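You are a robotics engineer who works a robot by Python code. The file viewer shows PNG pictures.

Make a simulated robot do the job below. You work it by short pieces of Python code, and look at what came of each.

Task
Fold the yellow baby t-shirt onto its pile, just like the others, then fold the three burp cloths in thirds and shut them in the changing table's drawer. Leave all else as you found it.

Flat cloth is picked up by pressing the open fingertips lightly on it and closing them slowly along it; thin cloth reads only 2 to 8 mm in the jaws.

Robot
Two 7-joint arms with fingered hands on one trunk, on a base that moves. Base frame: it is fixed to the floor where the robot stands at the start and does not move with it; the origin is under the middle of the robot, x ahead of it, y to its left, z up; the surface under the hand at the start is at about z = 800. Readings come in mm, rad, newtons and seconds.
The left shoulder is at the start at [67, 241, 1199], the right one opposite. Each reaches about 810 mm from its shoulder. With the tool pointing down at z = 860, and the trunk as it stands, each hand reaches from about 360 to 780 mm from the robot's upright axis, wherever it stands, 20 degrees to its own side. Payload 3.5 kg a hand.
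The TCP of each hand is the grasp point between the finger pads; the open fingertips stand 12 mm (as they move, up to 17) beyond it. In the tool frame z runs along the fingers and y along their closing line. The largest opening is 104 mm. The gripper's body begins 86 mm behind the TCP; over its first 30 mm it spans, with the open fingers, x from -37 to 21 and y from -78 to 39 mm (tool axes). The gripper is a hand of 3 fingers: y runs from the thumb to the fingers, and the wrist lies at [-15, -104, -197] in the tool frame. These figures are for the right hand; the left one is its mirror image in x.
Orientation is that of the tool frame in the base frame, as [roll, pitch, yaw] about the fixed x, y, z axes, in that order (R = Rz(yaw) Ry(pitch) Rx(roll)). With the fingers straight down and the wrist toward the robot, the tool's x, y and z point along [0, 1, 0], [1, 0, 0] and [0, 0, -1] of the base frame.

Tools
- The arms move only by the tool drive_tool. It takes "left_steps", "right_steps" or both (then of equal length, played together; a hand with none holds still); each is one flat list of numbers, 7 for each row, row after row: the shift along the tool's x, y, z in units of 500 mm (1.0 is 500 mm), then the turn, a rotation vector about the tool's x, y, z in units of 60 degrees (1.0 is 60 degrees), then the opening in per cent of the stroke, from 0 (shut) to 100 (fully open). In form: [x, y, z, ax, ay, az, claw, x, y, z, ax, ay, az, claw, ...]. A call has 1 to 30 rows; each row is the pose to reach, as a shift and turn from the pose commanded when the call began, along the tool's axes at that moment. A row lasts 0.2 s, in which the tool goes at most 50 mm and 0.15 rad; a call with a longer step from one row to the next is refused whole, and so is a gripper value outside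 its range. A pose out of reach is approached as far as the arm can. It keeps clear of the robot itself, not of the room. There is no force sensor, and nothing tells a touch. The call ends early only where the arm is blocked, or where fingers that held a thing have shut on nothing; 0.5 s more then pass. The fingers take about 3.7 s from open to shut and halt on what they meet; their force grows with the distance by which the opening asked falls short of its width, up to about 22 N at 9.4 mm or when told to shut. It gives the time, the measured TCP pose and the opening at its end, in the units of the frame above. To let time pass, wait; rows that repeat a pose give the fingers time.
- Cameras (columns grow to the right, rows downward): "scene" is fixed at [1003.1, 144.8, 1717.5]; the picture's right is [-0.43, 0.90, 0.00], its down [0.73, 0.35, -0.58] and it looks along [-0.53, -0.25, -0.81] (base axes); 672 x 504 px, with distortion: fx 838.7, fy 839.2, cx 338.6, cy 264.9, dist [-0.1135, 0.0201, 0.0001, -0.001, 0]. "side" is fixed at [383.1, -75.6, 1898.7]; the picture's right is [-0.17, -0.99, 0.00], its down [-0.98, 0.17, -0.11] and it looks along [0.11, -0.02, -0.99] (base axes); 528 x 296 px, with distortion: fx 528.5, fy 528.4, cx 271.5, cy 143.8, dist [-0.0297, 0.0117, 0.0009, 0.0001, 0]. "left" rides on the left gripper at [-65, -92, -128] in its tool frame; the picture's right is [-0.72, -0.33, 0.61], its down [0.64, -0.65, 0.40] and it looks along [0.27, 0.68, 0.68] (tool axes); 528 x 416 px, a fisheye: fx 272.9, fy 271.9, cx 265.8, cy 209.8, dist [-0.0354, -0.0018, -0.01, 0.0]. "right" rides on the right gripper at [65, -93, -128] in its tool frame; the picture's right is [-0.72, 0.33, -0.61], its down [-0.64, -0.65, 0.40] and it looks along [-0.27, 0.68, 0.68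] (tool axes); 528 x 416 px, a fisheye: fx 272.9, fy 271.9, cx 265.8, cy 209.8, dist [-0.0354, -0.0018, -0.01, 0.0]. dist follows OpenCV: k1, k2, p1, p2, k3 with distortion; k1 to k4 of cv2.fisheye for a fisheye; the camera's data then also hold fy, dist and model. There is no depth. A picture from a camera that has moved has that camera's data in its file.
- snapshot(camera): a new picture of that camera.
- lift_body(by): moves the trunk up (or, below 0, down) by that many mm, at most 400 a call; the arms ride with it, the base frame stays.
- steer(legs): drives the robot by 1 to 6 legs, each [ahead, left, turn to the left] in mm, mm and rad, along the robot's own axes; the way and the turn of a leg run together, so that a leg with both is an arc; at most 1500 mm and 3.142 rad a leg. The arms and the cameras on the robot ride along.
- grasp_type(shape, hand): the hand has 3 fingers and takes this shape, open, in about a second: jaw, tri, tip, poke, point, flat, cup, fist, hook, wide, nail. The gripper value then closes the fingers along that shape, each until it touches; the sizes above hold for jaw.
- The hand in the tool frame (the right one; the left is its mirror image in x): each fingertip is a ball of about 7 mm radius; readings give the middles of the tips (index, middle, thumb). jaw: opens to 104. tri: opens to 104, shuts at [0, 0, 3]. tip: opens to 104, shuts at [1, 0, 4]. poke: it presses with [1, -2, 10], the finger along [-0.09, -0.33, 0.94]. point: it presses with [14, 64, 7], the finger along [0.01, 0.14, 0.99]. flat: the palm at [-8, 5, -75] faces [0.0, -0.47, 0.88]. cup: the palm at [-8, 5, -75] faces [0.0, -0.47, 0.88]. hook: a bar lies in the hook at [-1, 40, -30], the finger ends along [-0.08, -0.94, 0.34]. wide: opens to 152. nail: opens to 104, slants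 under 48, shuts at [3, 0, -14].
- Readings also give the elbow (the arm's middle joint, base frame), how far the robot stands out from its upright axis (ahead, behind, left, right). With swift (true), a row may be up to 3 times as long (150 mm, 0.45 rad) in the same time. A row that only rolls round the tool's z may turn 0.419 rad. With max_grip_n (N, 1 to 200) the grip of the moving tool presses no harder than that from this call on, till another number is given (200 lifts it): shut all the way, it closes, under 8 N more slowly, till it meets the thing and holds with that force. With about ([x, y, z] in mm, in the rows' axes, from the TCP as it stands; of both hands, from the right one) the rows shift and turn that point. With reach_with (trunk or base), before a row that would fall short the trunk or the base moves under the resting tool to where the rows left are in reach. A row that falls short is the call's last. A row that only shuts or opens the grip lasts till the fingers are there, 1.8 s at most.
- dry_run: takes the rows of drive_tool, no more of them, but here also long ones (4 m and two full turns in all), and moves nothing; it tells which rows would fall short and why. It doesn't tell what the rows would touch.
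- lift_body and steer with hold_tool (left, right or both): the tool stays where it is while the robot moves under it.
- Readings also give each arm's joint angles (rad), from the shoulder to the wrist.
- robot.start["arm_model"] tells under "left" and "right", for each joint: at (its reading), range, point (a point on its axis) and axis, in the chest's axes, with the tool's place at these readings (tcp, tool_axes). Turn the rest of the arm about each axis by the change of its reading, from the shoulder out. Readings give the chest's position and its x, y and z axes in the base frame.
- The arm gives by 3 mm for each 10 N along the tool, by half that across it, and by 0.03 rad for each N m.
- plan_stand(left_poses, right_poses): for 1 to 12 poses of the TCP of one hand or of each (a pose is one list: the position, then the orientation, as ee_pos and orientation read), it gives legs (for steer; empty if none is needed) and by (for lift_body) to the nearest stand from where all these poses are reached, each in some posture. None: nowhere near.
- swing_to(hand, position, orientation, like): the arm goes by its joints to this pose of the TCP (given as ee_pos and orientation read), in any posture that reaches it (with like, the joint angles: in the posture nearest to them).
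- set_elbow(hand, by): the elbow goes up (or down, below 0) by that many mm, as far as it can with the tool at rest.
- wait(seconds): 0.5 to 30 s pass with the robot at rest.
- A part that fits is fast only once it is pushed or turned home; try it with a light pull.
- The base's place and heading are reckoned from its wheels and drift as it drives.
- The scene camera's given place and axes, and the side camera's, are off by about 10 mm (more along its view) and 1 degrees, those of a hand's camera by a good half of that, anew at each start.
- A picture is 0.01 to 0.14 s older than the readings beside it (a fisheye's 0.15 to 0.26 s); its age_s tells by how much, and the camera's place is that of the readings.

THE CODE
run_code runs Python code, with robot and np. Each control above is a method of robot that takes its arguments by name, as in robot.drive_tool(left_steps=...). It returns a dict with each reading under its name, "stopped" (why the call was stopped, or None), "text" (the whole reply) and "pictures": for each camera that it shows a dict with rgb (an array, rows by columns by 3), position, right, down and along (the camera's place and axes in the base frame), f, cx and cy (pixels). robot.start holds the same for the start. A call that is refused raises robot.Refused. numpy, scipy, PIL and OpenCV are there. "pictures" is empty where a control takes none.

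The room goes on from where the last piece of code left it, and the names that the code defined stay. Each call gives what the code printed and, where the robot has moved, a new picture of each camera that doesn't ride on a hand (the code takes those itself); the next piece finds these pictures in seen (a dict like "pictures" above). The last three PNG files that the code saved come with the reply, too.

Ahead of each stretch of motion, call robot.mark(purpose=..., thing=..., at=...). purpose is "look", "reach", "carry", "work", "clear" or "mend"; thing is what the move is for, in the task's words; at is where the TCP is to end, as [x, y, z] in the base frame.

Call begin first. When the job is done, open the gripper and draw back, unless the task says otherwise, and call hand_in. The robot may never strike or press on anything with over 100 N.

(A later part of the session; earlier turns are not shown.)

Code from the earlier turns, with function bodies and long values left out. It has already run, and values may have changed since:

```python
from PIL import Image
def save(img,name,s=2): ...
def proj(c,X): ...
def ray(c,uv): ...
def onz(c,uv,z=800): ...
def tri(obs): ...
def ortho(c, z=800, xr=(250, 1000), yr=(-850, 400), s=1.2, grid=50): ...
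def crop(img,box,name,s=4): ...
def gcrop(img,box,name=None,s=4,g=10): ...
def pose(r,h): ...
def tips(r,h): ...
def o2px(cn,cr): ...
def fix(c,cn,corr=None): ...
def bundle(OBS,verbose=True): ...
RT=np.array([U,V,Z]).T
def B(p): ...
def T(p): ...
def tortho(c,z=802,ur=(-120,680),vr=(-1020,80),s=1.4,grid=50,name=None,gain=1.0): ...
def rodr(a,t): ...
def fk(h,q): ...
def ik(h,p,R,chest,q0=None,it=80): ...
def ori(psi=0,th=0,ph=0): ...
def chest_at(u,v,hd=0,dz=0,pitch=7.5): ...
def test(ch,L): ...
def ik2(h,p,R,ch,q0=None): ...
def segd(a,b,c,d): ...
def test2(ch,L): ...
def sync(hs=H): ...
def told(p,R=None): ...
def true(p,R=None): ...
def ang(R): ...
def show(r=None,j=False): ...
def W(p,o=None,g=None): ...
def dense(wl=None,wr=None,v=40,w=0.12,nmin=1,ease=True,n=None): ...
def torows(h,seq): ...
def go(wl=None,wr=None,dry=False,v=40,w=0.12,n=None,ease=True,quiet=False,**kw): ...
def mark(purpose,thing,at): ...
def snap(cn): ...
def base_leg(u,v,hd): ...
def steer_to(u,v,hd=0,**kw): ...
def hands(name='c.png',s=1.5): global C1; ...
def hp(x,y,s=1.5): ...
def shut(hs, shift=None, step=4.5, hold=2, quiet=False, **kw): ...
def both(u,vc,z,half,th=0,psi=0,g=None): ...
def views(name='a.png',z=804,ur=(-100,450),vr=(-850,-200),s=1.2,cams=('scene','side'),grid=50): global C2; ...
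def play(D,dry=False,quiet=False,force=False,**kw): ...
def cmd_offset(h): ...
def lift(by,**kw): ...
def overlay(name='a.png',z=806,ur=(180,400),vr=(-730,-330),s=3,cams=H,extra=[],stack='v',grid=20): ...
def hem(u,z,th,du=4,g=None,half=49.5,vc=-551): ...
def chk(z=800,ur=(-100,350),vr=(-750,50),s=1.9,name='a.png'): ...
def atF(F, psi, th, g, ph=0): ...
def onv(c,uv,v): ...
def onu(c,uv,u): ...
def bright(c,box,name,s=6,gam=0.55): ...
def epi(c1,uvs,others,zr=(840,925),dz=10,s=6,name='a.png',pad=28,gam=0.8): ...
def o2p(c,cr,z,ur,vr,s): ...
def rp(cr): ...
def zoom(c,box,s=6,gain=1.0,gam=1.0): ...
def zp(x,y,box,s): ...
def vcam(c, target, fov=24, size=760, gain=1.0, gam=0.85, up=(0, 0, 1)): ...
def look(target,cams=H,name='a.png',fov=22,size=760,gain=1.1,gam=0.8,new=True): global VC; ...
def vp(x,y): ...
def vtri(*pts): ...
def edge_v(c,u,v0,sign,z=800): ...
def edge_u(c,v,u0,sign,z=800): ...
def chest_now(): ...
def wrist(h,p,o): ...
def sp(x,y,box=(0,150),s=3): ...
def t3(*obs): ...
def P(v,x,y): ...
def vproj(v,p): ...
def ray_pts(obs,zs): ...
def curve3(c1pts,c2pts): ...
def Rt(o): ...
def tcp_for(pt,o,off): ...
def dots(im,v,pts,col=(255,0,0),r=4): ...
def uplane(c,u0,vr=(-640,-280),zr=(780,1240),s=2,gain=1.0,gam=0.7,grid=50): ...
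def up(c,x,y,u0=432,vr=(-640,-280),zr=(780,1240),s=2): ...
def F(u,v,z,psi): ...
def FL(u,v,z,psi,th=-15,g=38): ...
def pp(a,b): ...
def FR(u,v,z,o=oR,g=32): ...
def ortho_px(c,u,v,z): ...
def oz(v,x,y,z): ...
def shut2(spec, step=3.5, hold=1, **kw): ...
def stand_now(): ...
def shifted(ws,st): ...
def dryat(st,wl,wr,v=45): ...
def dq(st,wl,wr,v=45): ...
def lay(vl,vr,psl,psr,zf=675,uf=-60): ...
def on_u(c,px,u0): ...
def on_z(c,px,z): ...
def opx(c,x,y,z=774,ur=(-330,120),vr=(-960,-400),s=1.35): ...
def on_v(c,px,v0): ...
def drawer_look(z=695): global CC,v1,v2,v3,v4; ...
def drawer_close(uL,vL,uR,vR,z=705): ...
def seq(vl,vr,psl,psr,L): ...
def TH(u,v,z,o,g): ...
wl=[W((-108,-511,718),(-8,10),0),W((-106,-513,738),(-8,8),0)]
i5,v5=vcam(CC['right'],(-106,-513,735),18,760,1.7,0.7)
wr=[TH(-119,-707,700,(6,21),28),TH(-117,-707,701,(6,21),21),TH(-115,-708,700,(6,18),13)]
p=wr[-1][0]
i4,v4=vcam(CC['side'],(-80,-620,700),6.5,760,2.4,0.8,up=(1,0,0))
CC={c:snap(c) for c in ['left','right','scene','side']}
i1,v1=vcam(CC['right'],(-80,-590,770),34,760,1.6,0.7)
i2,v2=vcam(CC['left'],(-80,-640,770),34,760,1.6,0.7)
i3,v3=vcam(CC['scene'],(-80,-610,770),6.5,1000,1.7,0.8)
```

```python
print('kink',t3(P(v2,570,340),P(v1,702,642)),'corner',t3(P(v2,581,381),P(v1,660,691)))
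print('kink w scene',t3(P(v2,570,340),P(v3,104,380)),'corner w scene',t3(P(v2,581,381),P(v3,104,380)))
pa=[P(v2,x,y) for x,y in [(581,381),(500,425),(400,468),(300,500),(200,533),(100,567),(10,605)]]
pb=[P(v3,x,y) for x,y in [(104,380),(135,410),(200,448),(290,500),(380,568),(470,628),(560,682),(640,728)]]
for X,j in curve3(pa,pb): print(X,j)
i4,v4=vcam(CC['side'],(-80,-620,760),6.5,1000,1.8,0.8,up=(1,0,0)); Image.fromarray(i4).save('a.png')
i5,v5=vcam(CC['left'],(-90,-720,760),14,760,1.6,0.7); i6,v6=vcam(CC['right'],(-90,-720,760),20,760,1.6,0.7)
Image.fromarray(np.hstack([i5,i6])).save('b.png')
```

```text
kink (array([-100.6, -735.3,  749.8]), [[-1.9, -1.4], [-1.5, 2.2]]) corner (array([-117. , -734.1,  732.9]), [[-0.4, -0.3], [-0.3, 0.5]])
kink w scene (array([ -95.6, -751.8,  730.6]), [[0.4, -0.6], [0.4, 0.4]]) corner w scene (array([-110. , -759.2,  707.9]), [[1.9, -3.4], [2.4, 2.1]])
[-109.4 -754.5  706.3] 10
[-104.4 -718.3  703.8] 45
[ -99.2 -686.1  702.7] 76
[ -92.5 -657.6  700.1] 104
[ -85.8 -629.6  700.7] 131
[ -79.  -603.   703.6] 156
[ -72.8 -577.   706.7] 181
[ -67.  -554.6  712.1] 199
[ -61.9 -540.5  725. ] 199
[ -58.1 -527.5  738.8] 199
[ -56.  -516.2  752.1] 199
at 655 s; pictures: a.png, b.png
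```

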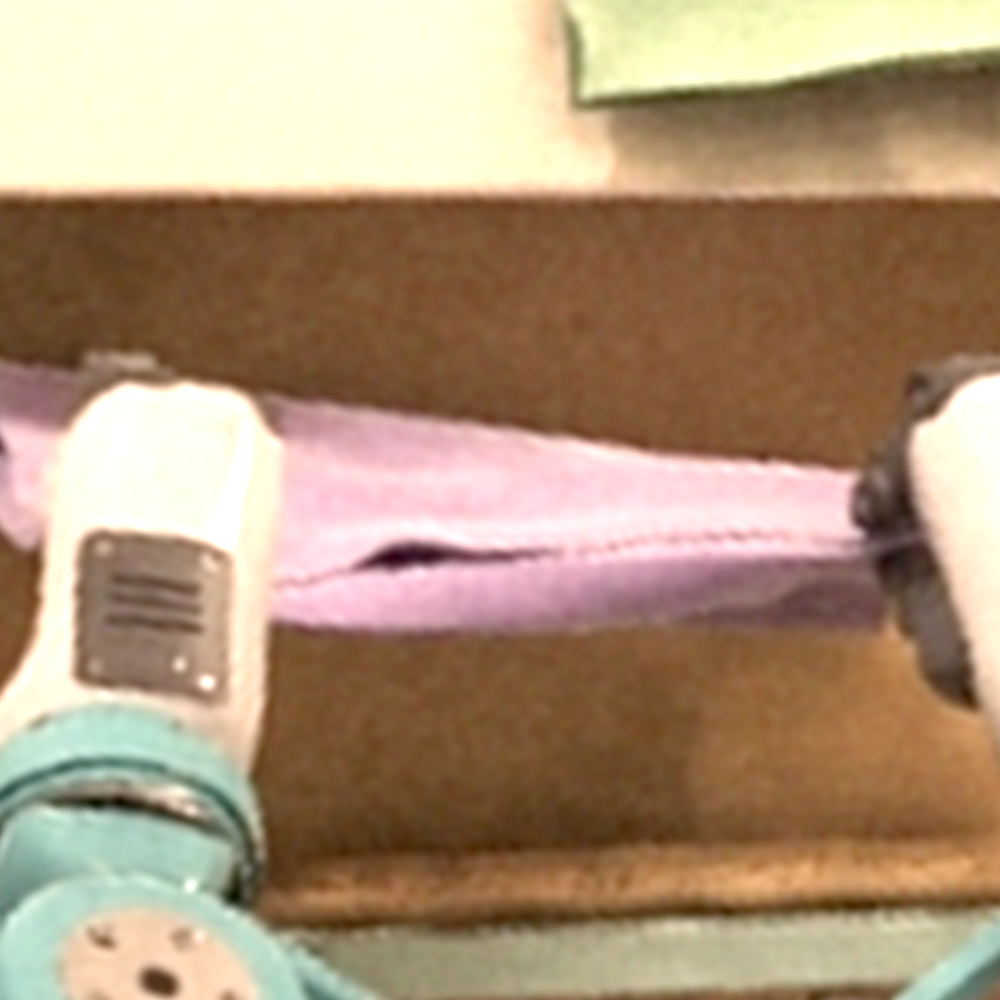

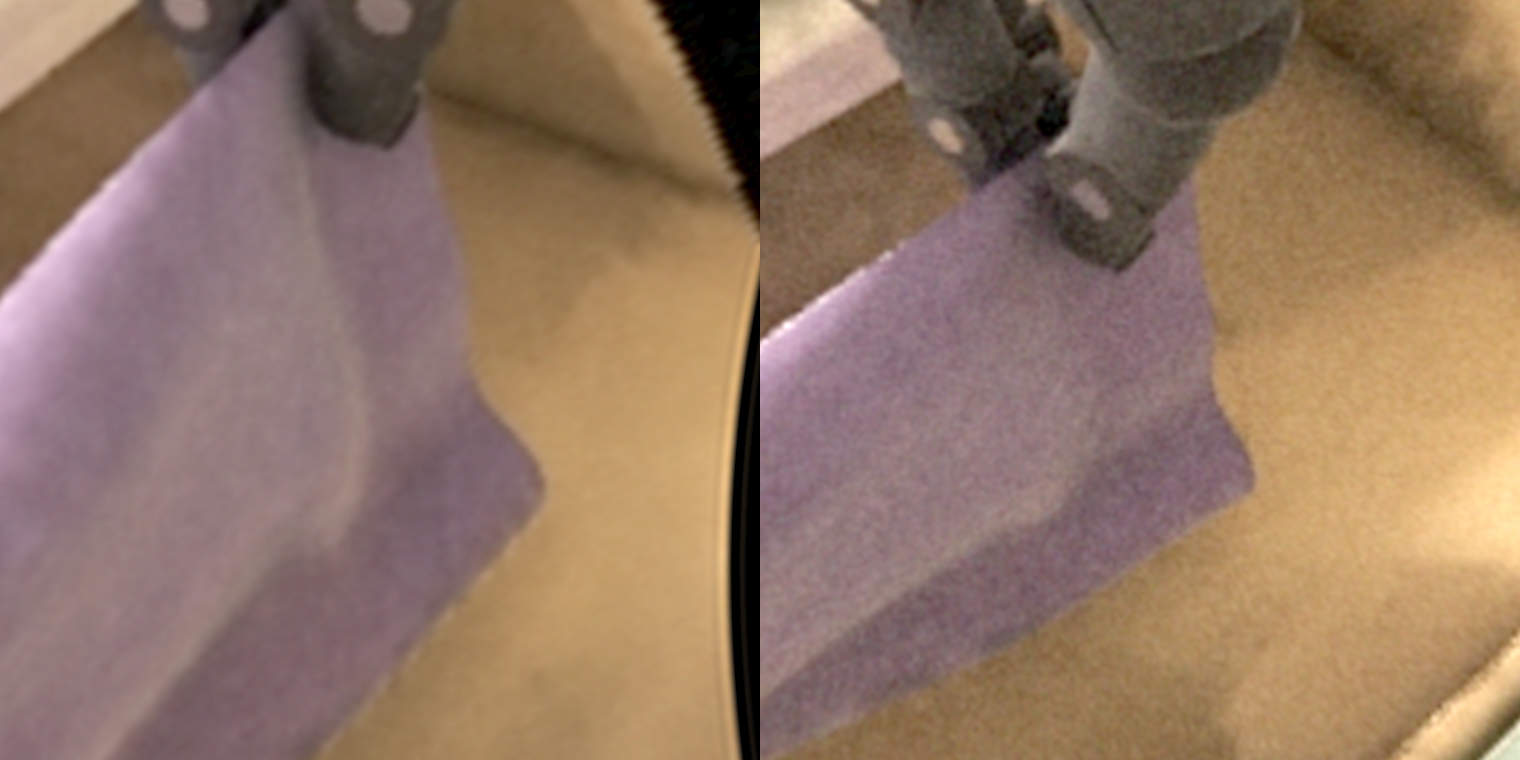

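```python
wl=[W((-50,-512,828),(-8,6)),W((-24,-512,812),(-8,12))]; wr=[W((-50,-709,828),(6,18)),W((-23,-709,808),(6,36))]
print(dq(stand_now(),wl,wr,v=14))
mark('mend','purple burp cloth',(-24,-610,810))
go(wl,wr,v=14)
def hang_look(u,z):
    global CC,v1,v2,v4
    CC={c:snap(c) for c in ['left','right','scene','side']}
    i1,v1=vcam(CC['right'],(u,-610,z),36,760,1.7,0.7); i2,v2=vcam(CC['left'],(u,-630,z),36,760,1.6,0.7)
    Image.fromarray(np.hstack([i2,i1])).save('a.png')
    i4,v4=vcam(CC['side'],(-70,-620,720),7,900,2.0,0.8,up=(1,0,0)); Image.fromarray(i4).save('b.png')
hang_look(-25,745)
```

```text
OK
t 657.4 stopped None base [-67.3, -228.9, 0.135] chest [-16.0, -220.5, 1191.7]
  left [ -23.7 -511.9  811.2] [-7.9 12.2  0.1] open 0.0 err [ 0.3  0.1 -0.8] tipz [808.1 807.3 805.3] elb [-139. -206. 1042.]
  right [ -22.7 -708.5  807.4] [ 6.  35.7  0.1] open 0.0 err [ 0.3  0.5 -0.6] tipz [805.  804.9 796.7] elb [-302. -961. 1063.]
at 657 s; pictures: scene, side, a.png, b.png
```

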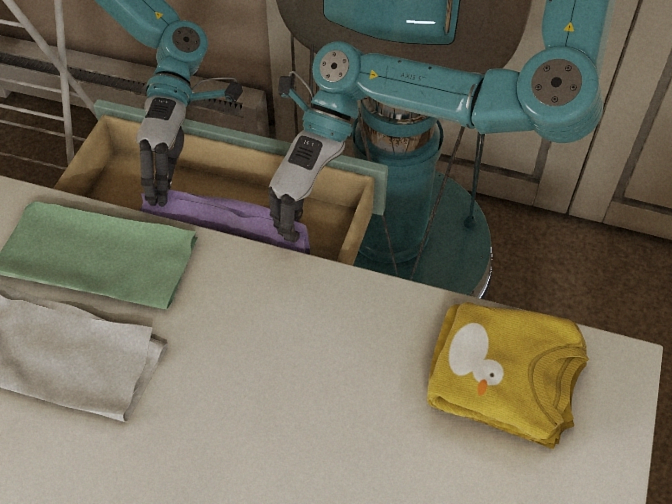

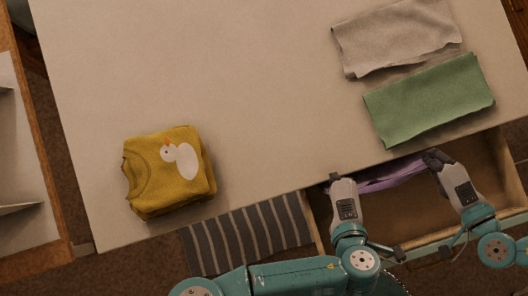

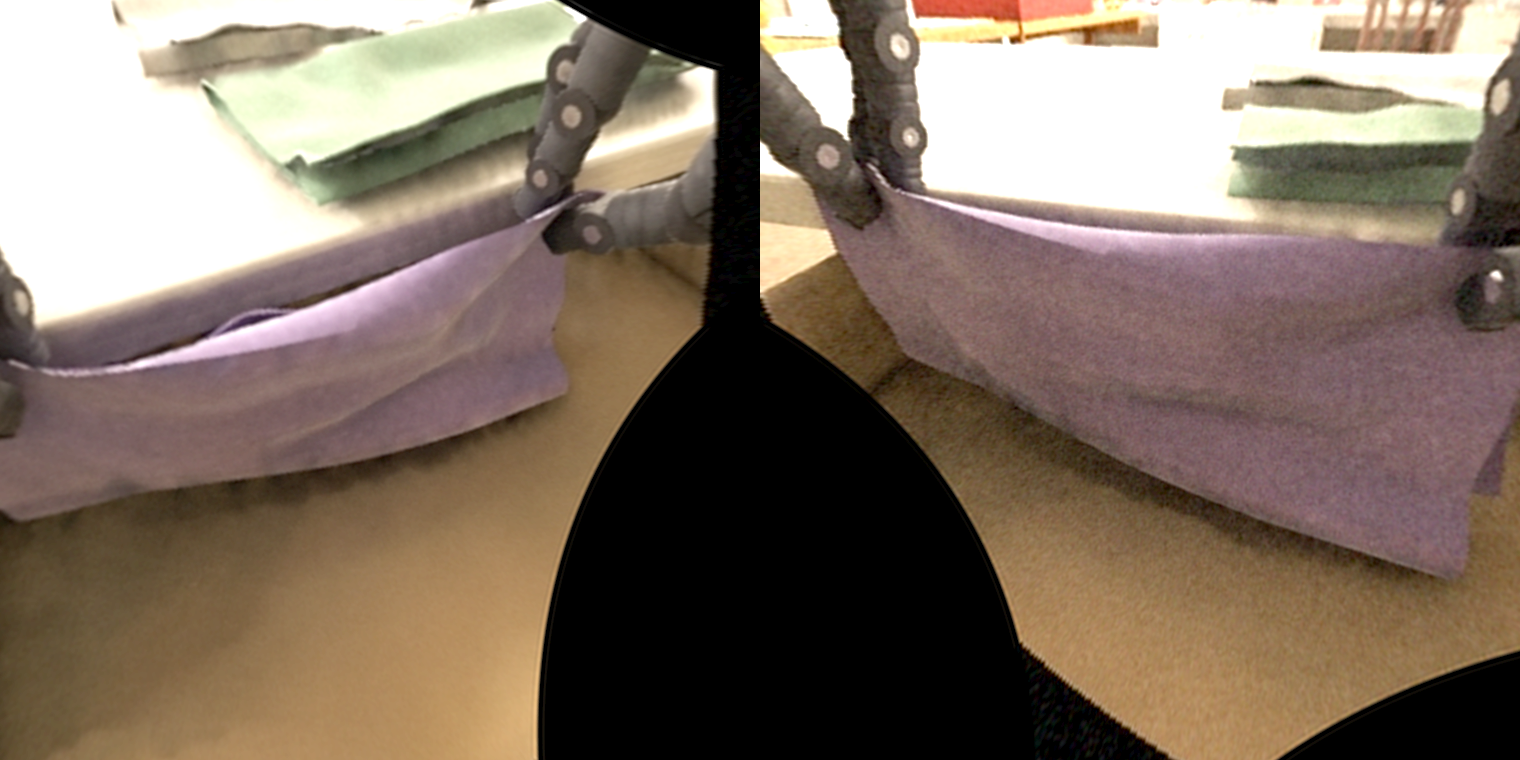

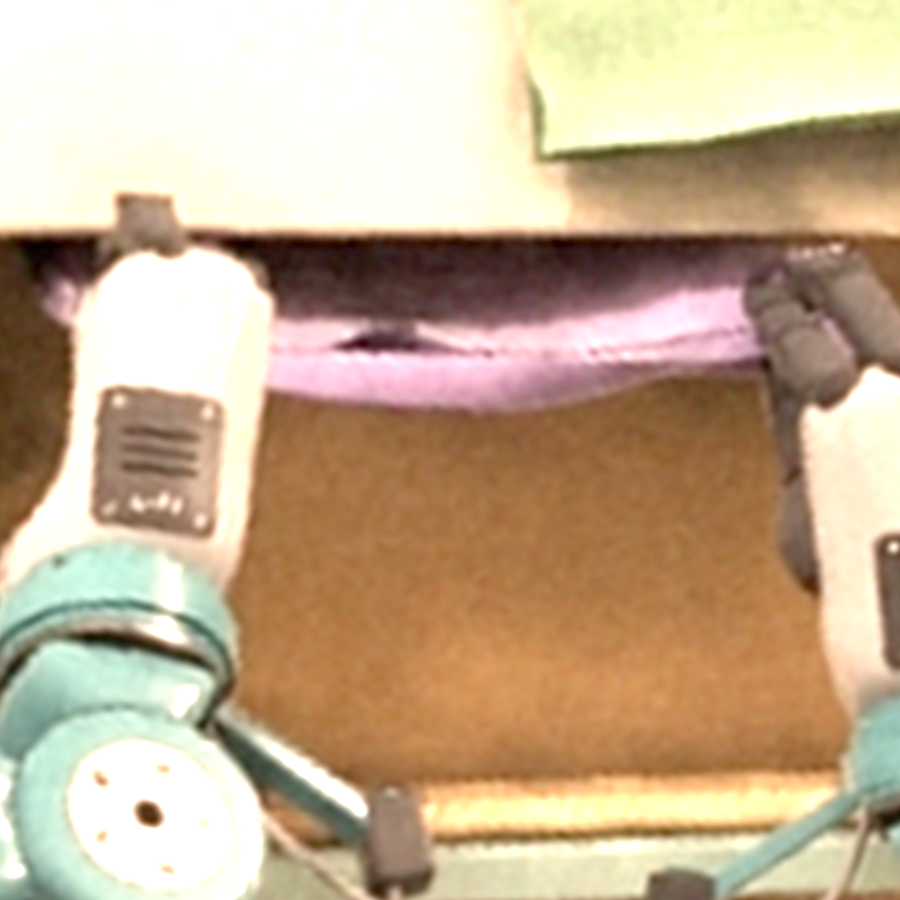

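```python
print('R corner',t3(P(v2,567,393),P(v1,701,577)),'kink',t3(P(v2,553,345),P(v1,712,492)),'other',t3(P(v2,556,330),P(v1,738,492)))
print('L corner',t3(P(v2,20,520),P(v1,150,355)))
i5,v5=vcam(CC['left'],(-25,-725,735),13,760,1.7,0.7); i6,v6=vcam(CC['right'],(-25,-725,735),18,760,1.9,0.7)
Image.fromarray(np.hstack([i5,i6])).save('b.png')
```

```text
R corner (array([ -45.2, -732. ,  700. ]), [[-0.2, -0.7], [-0.8, 0.3]]) kink (array([ -28.8, -729.4,  724. ]), [[-0.4, -1.7], [-1.9, 0.8]]) other (array([ -17.5, -743. ,  717.5]), [[-0.1, -0.4], [-0.5, 0.2]])
L corner (array([   3.8, -476.9,  712.2]), [[0.1, 0.4], [0.3, -0.1]])
at 657 s; pictures: b.png
```

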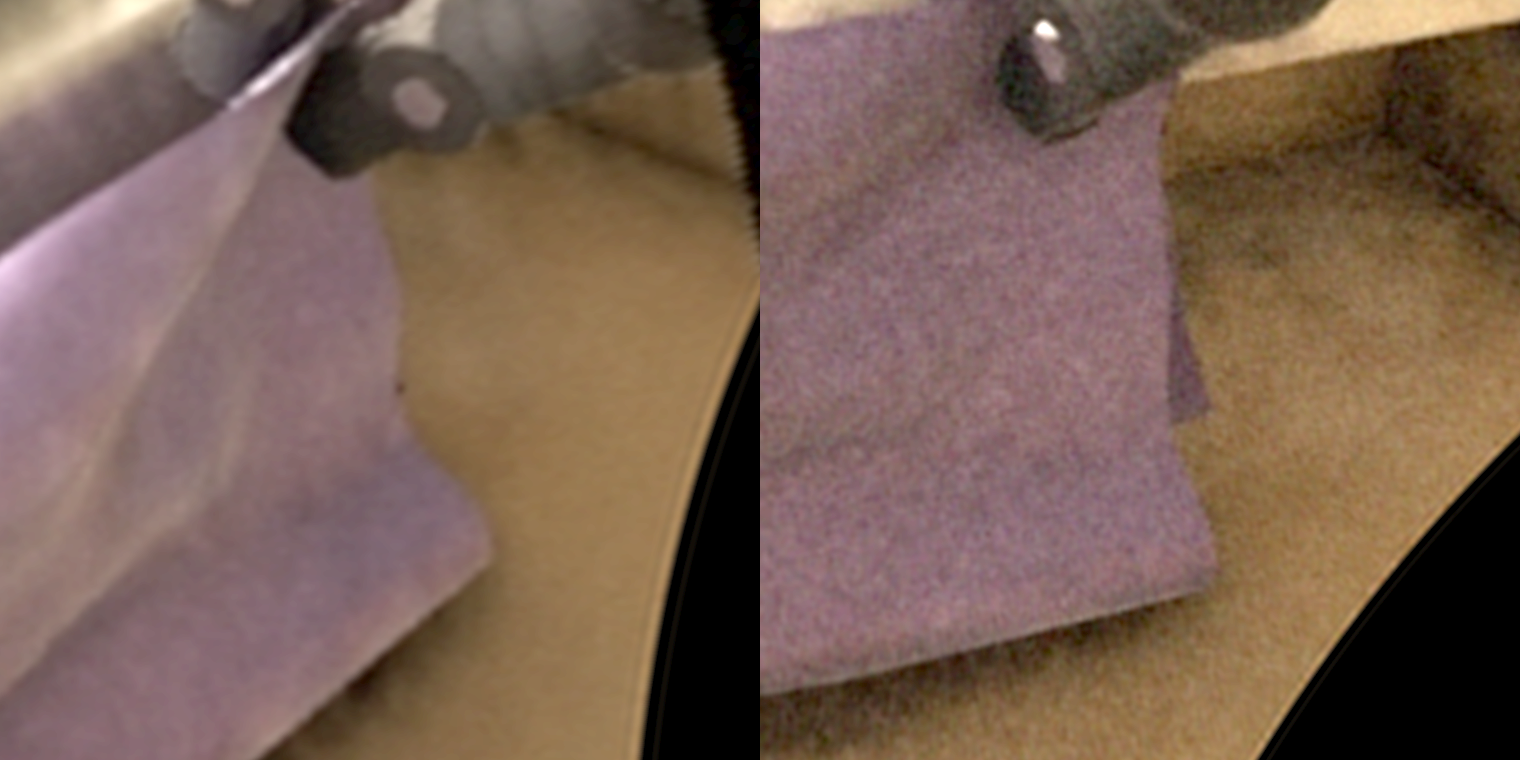

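```python
PR=[(-26,796,34),(-60,790,28),(-95,772,18),(-124,740,6),(-135,716,-3),(-136,707,-5)]
PL=[(-27,800,12),(-60,790,11),(-95,772,8),(-124,740,2),(-135,716,-3),(-136,707,-5)]
wl=[W((u,-512,z),(-8,th)) for u,z,th in PL]; wr=[W((u,-709,z),(6,th)) for u,z,th in PR]
mark('carry','purple burp cloth',(-136,-610,707))
go(wl,wr,v=[8,14,16,16,12,7])
drawer_look(695)
```

```text
t 660.8 stopped None base [-67.3, -228.9, 0.135] chest [-15.9, -220.5, 1191.3]
  left [-135.7 -512.6  706.6] [-7.9 -4.7 -0.2] open 0.0 err [ 0.3 -0.6 -0.4] tipz [702.3 701.  703.7] elb [-177. -219.  986.]
  right [-135.7 -709.   706.7] [ 5.9 -4.9  0. ] open 0.0 err [ 0.3 -0.  -0.3] tipz [703.2 701.5 704. ] elb [-289. -957. 1066.]
at 661 s; pictures: scene, side, b.png, a.png
```

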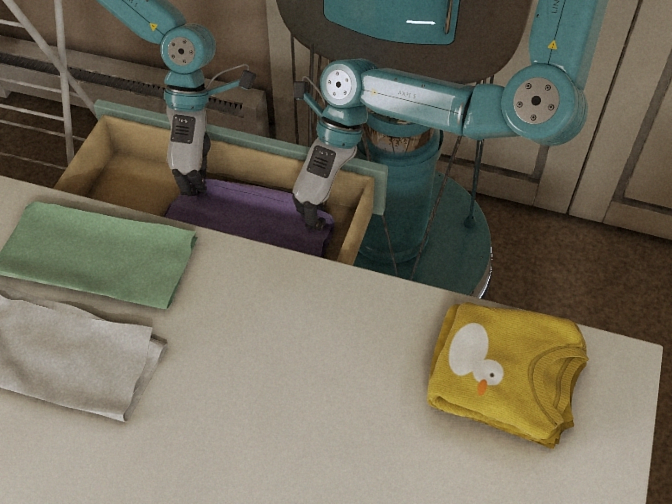

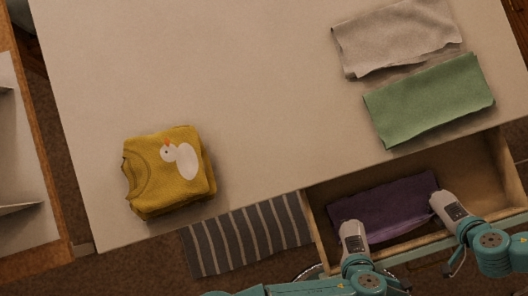

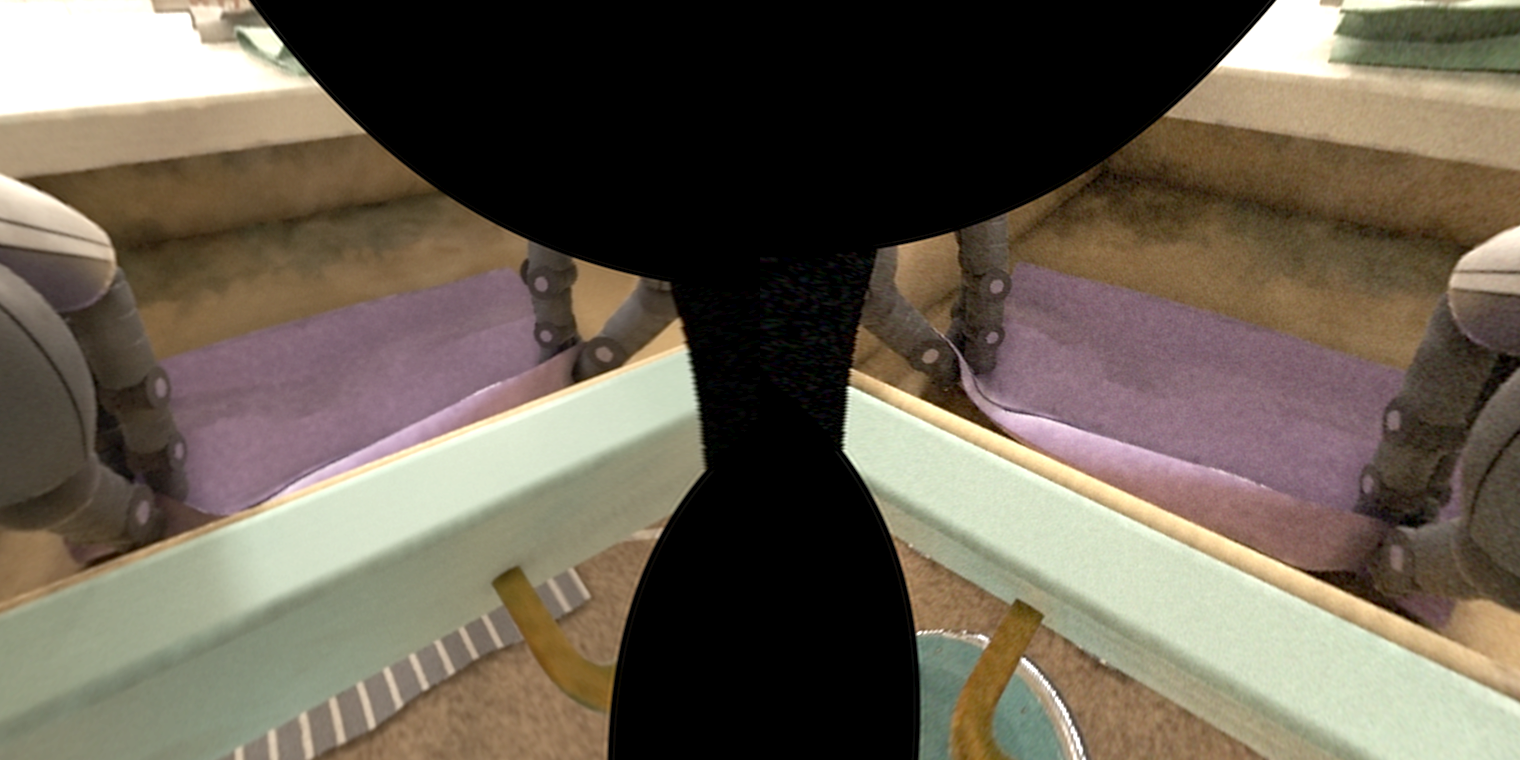

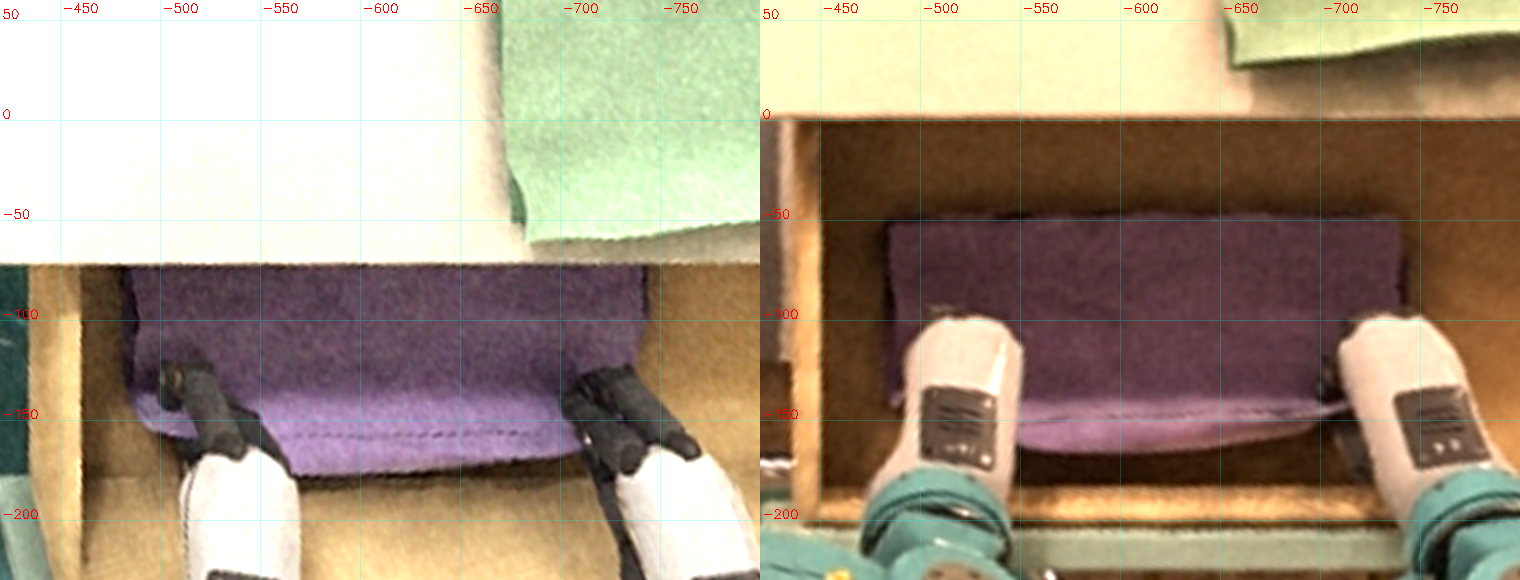

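```python
mark('clear','purple burp cloth',(-134,-610,735))
go([W((-136,-512,707),(-8,-5),13)],[W((-136,-709,707),(6,-5),13)],n=1,ease=False,quiet=True)
go([W((-135,-512,709),(-8,-7),40),W((-137,-512,733),(-8,-9),42)],[W((-135,-709,709),(6,-7),40),W((-137,-709,733),(6,-9),42)],v=9,ease=False)
drawer_look(695)
```

```text
t 664.1 stopped None base [-67.3, -228.9, 0.135] chest [-15.5, -220.6, 1190.5]
  left [-136.8 -512.5  733.2] [-7.9 -9.1 -0.1] open 41.2 err [ 0.2 -0.5  0.2] tipz [724.6 725.4 734.2] elb [-165. -216. 1000.]
  right [-136.6 -709.   732.9] [ 6.3 -9.  -0. ] open 42.3 err [ 0.4  0.  -0.1] tipz [725.  724.9 735.3] elb [-284. -963. 1081.]
at 664 s; pictures: scene, side, b.png, a.png
```

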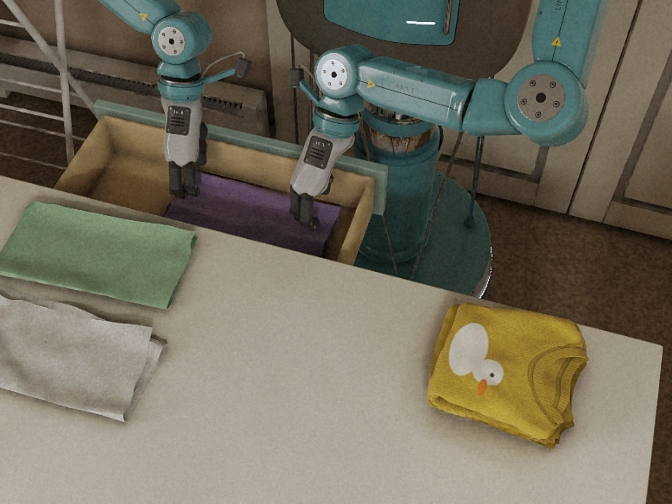

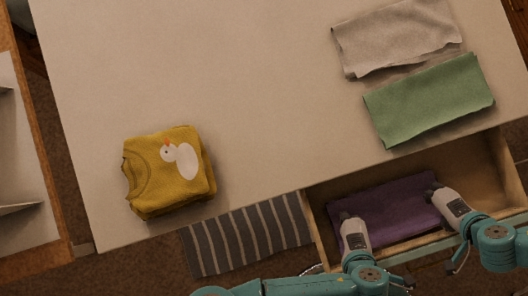

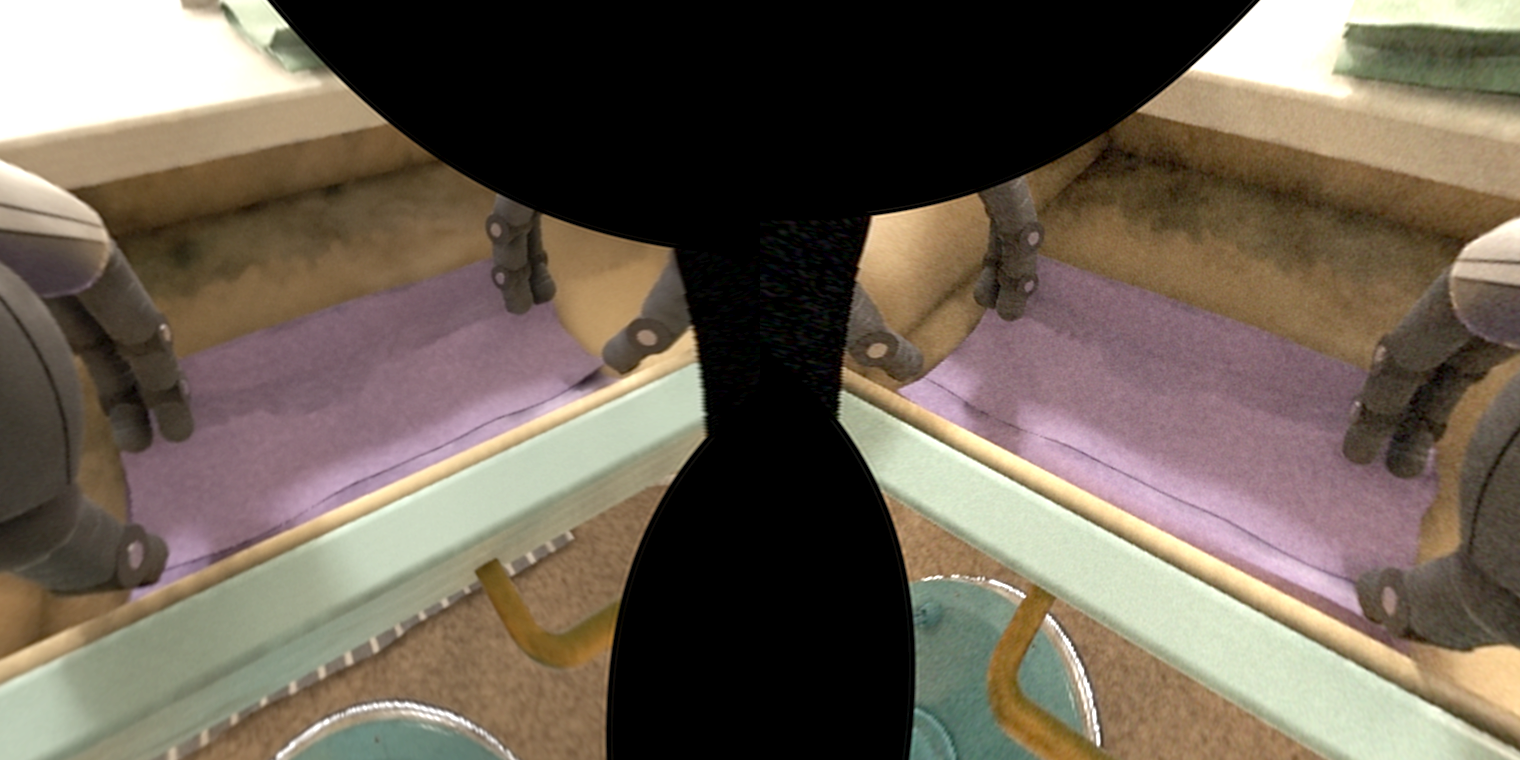

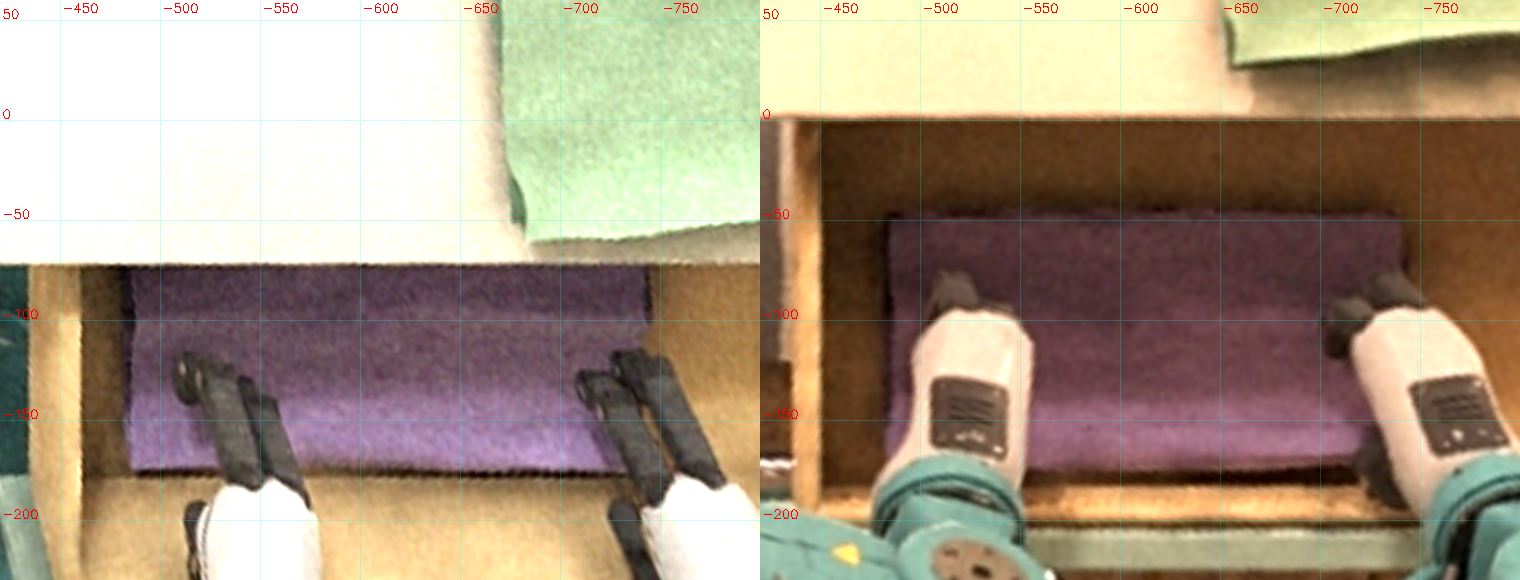

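```python
def elb_out(p,o):
    cp,cR=chest_now(); S=T(cp+cR@np.array([20,-240.5,0])); Wp=np.array(p,float)+RT.T@ori(*o)@np.array([-15,-104,-197.])
    d=np.linalg.norm(Wp-S); n=(Wp-S)/d; a=(303**2-280**2+d*d)/(2*d); r=np.sqrt(max(303**2-a*a,0))
    c=S+a*n; e=np.array([0,-1.,0]); e=e-n*(e@n); e/=np.linalg.norm(e)
    return np.round(c+r*e)
print(elb_out((-136.6,-709,733),(6,-9)),elb_out((-79.5,-709,834.6),(6,0)))
for p,o in [((-100,-740,830),(4,0)),((-40,-800,850),(0,10)),((12,-850,835),(0,15)),((45,-850,812),(0,18)),((45,-850,812),(-10,18)),((45,-835,812),(-6,14)),((90,-845,930),(0,0)),((90,-835,930),(-6,0)),((20,-780,935),(0,0)),((-22,-712,900),(0,5))]:
    print(p,o,elb_out(p,o))
CC={c:snap(c) for c in ['left','right','scene','side']}
a=[tortho(CC[c],z=812,ur=(-20,340),vr=(-920,-570),s=2.1,grid=50,gain=1.2) for c in ('scene','side')]
Image.fromarray(np.hstack(a)).save('a.png')
```

```text
[-304. -964. 1065.] [-295. -978. 1112.]
(-100, -740, 830) (4, 0) [-327. -992. 1127.]
(-40, -800, 850) (0, 10) [ -347. -1000.  1149.]
(12, -850, 835) (0, 15) [-339. -998. 1143.]
(45, -850, 812) (0, 18) [-315. -987. 1121.]
(45, -850, 812) (-10, 18) [-305. -982. 1113.]
(45, -835, 812) (-6, 14) [-299. -981. 1116.]
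(90, -845, 930) (0, 0) [-266. -975. 1166.]
(90, -835, 930) (-6, 0) [-259. -971. 1165.]
(20, -780, 935) (0, 0) [-287. -985. 1168.]
(-22, -712, 900) (0, 5) [-269. -972. 1136.]
at 664 s; pictures: a.png
```

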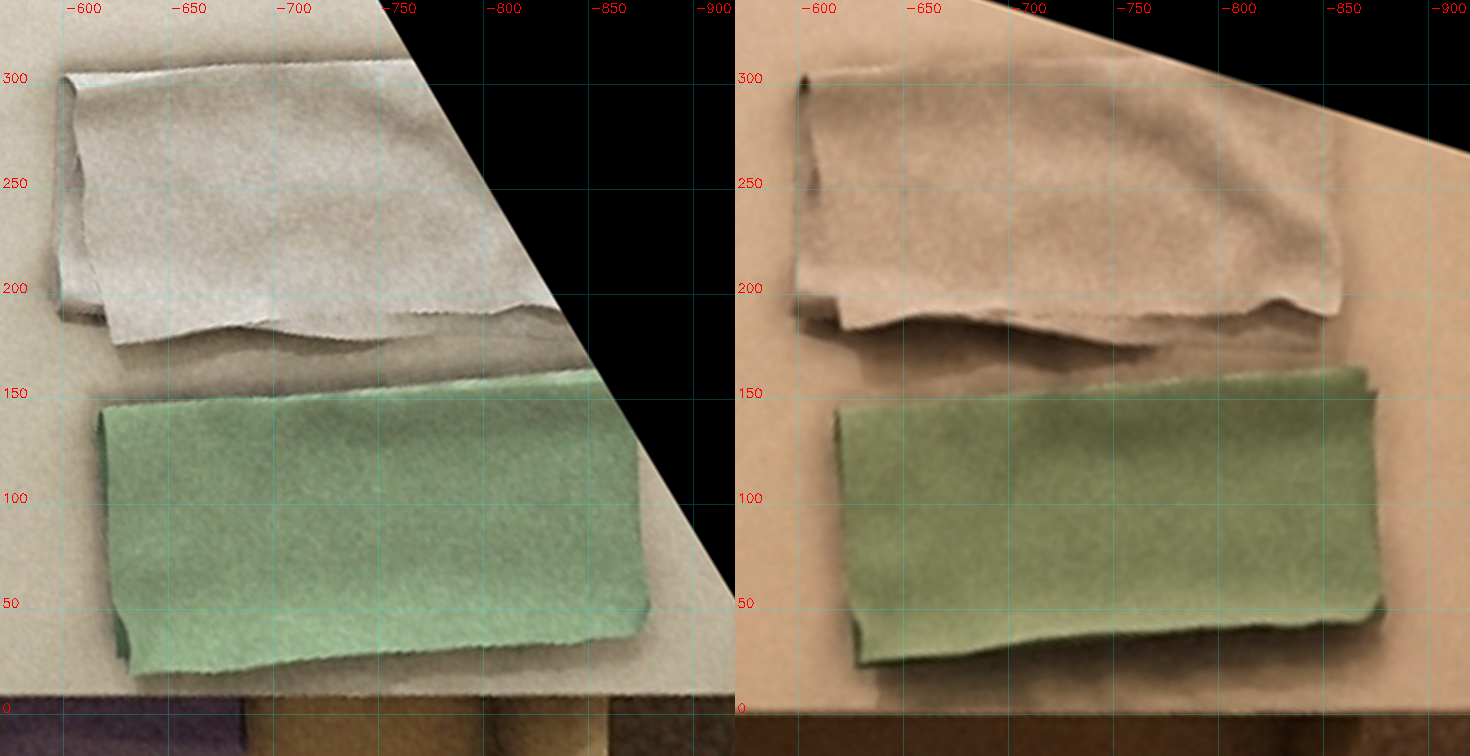

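```python
wr=[W((-115,-709,795),(5,-8),42),W((-45,-722,845),(3,0),42),W((15,-780,856),(0,8),42),W((32,-845,850),(0,12),42)]
wl=[W((-115,-514,795),(-8,-8),42),W((-50,-532,845),(-9,0),42),W((2,-590,856),(-10,8),42),W((16,-655,850),(-10,12),42)]
print([elb_out(w[0],w[1]) for w in wr]); print(dq(stand_now(),wl,wr,v=30))
mark('reach','green burp cloth',(24,-750,850))
go(wl,wr,v=[25,32,32,26])
CC={c:snap(c) for c in ['left','right','scene','side']}
look((35,-660,815),cams=(CC['left'],CC['right']),name='a.png',fov=22,gain=1.2); VL=VC
look((50,-845,815),cams=(CC['left'],CC['right']),name='b.png',fov=22,gain=1.2); VR=VC
a=[tortho(CC[c],z=810,ur=(-30,190),vr=(-920,-590),s=2.3,grid=20,gain=1.2) for c in ('left','right')]
Image.fromarray(np.hstack(a)).save('c.png')
```

```text
[array([-295., -973., 1096.]), array([-283., -975., 1120.]), array([-298., -984., 1133.]), array([-324., -994., 1143.])]
OK
t 666.9 stopped None base [-67.3, -228.9, 0.135] chest [-15.9, -220.5, 1191.7]
  left [  16.7 -655.3  849.6] [-10.1  11.7   0.2] open 41.2 err [ 0.7 -0.3 -0.4] tipz [851.2 852.1 840.4] elb [-159. -340. 1052.]
  right [  32.1 -845.7  849.8] [ 0.1 11.9  0.1] open 42.3 err [ 0.1 -0.7 -0.2] tipz [852.  852.1 841.5] elb [-323. -994. 1146.]
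at 667 s; pictures: scene, side, a.png, b.png, c.png
```

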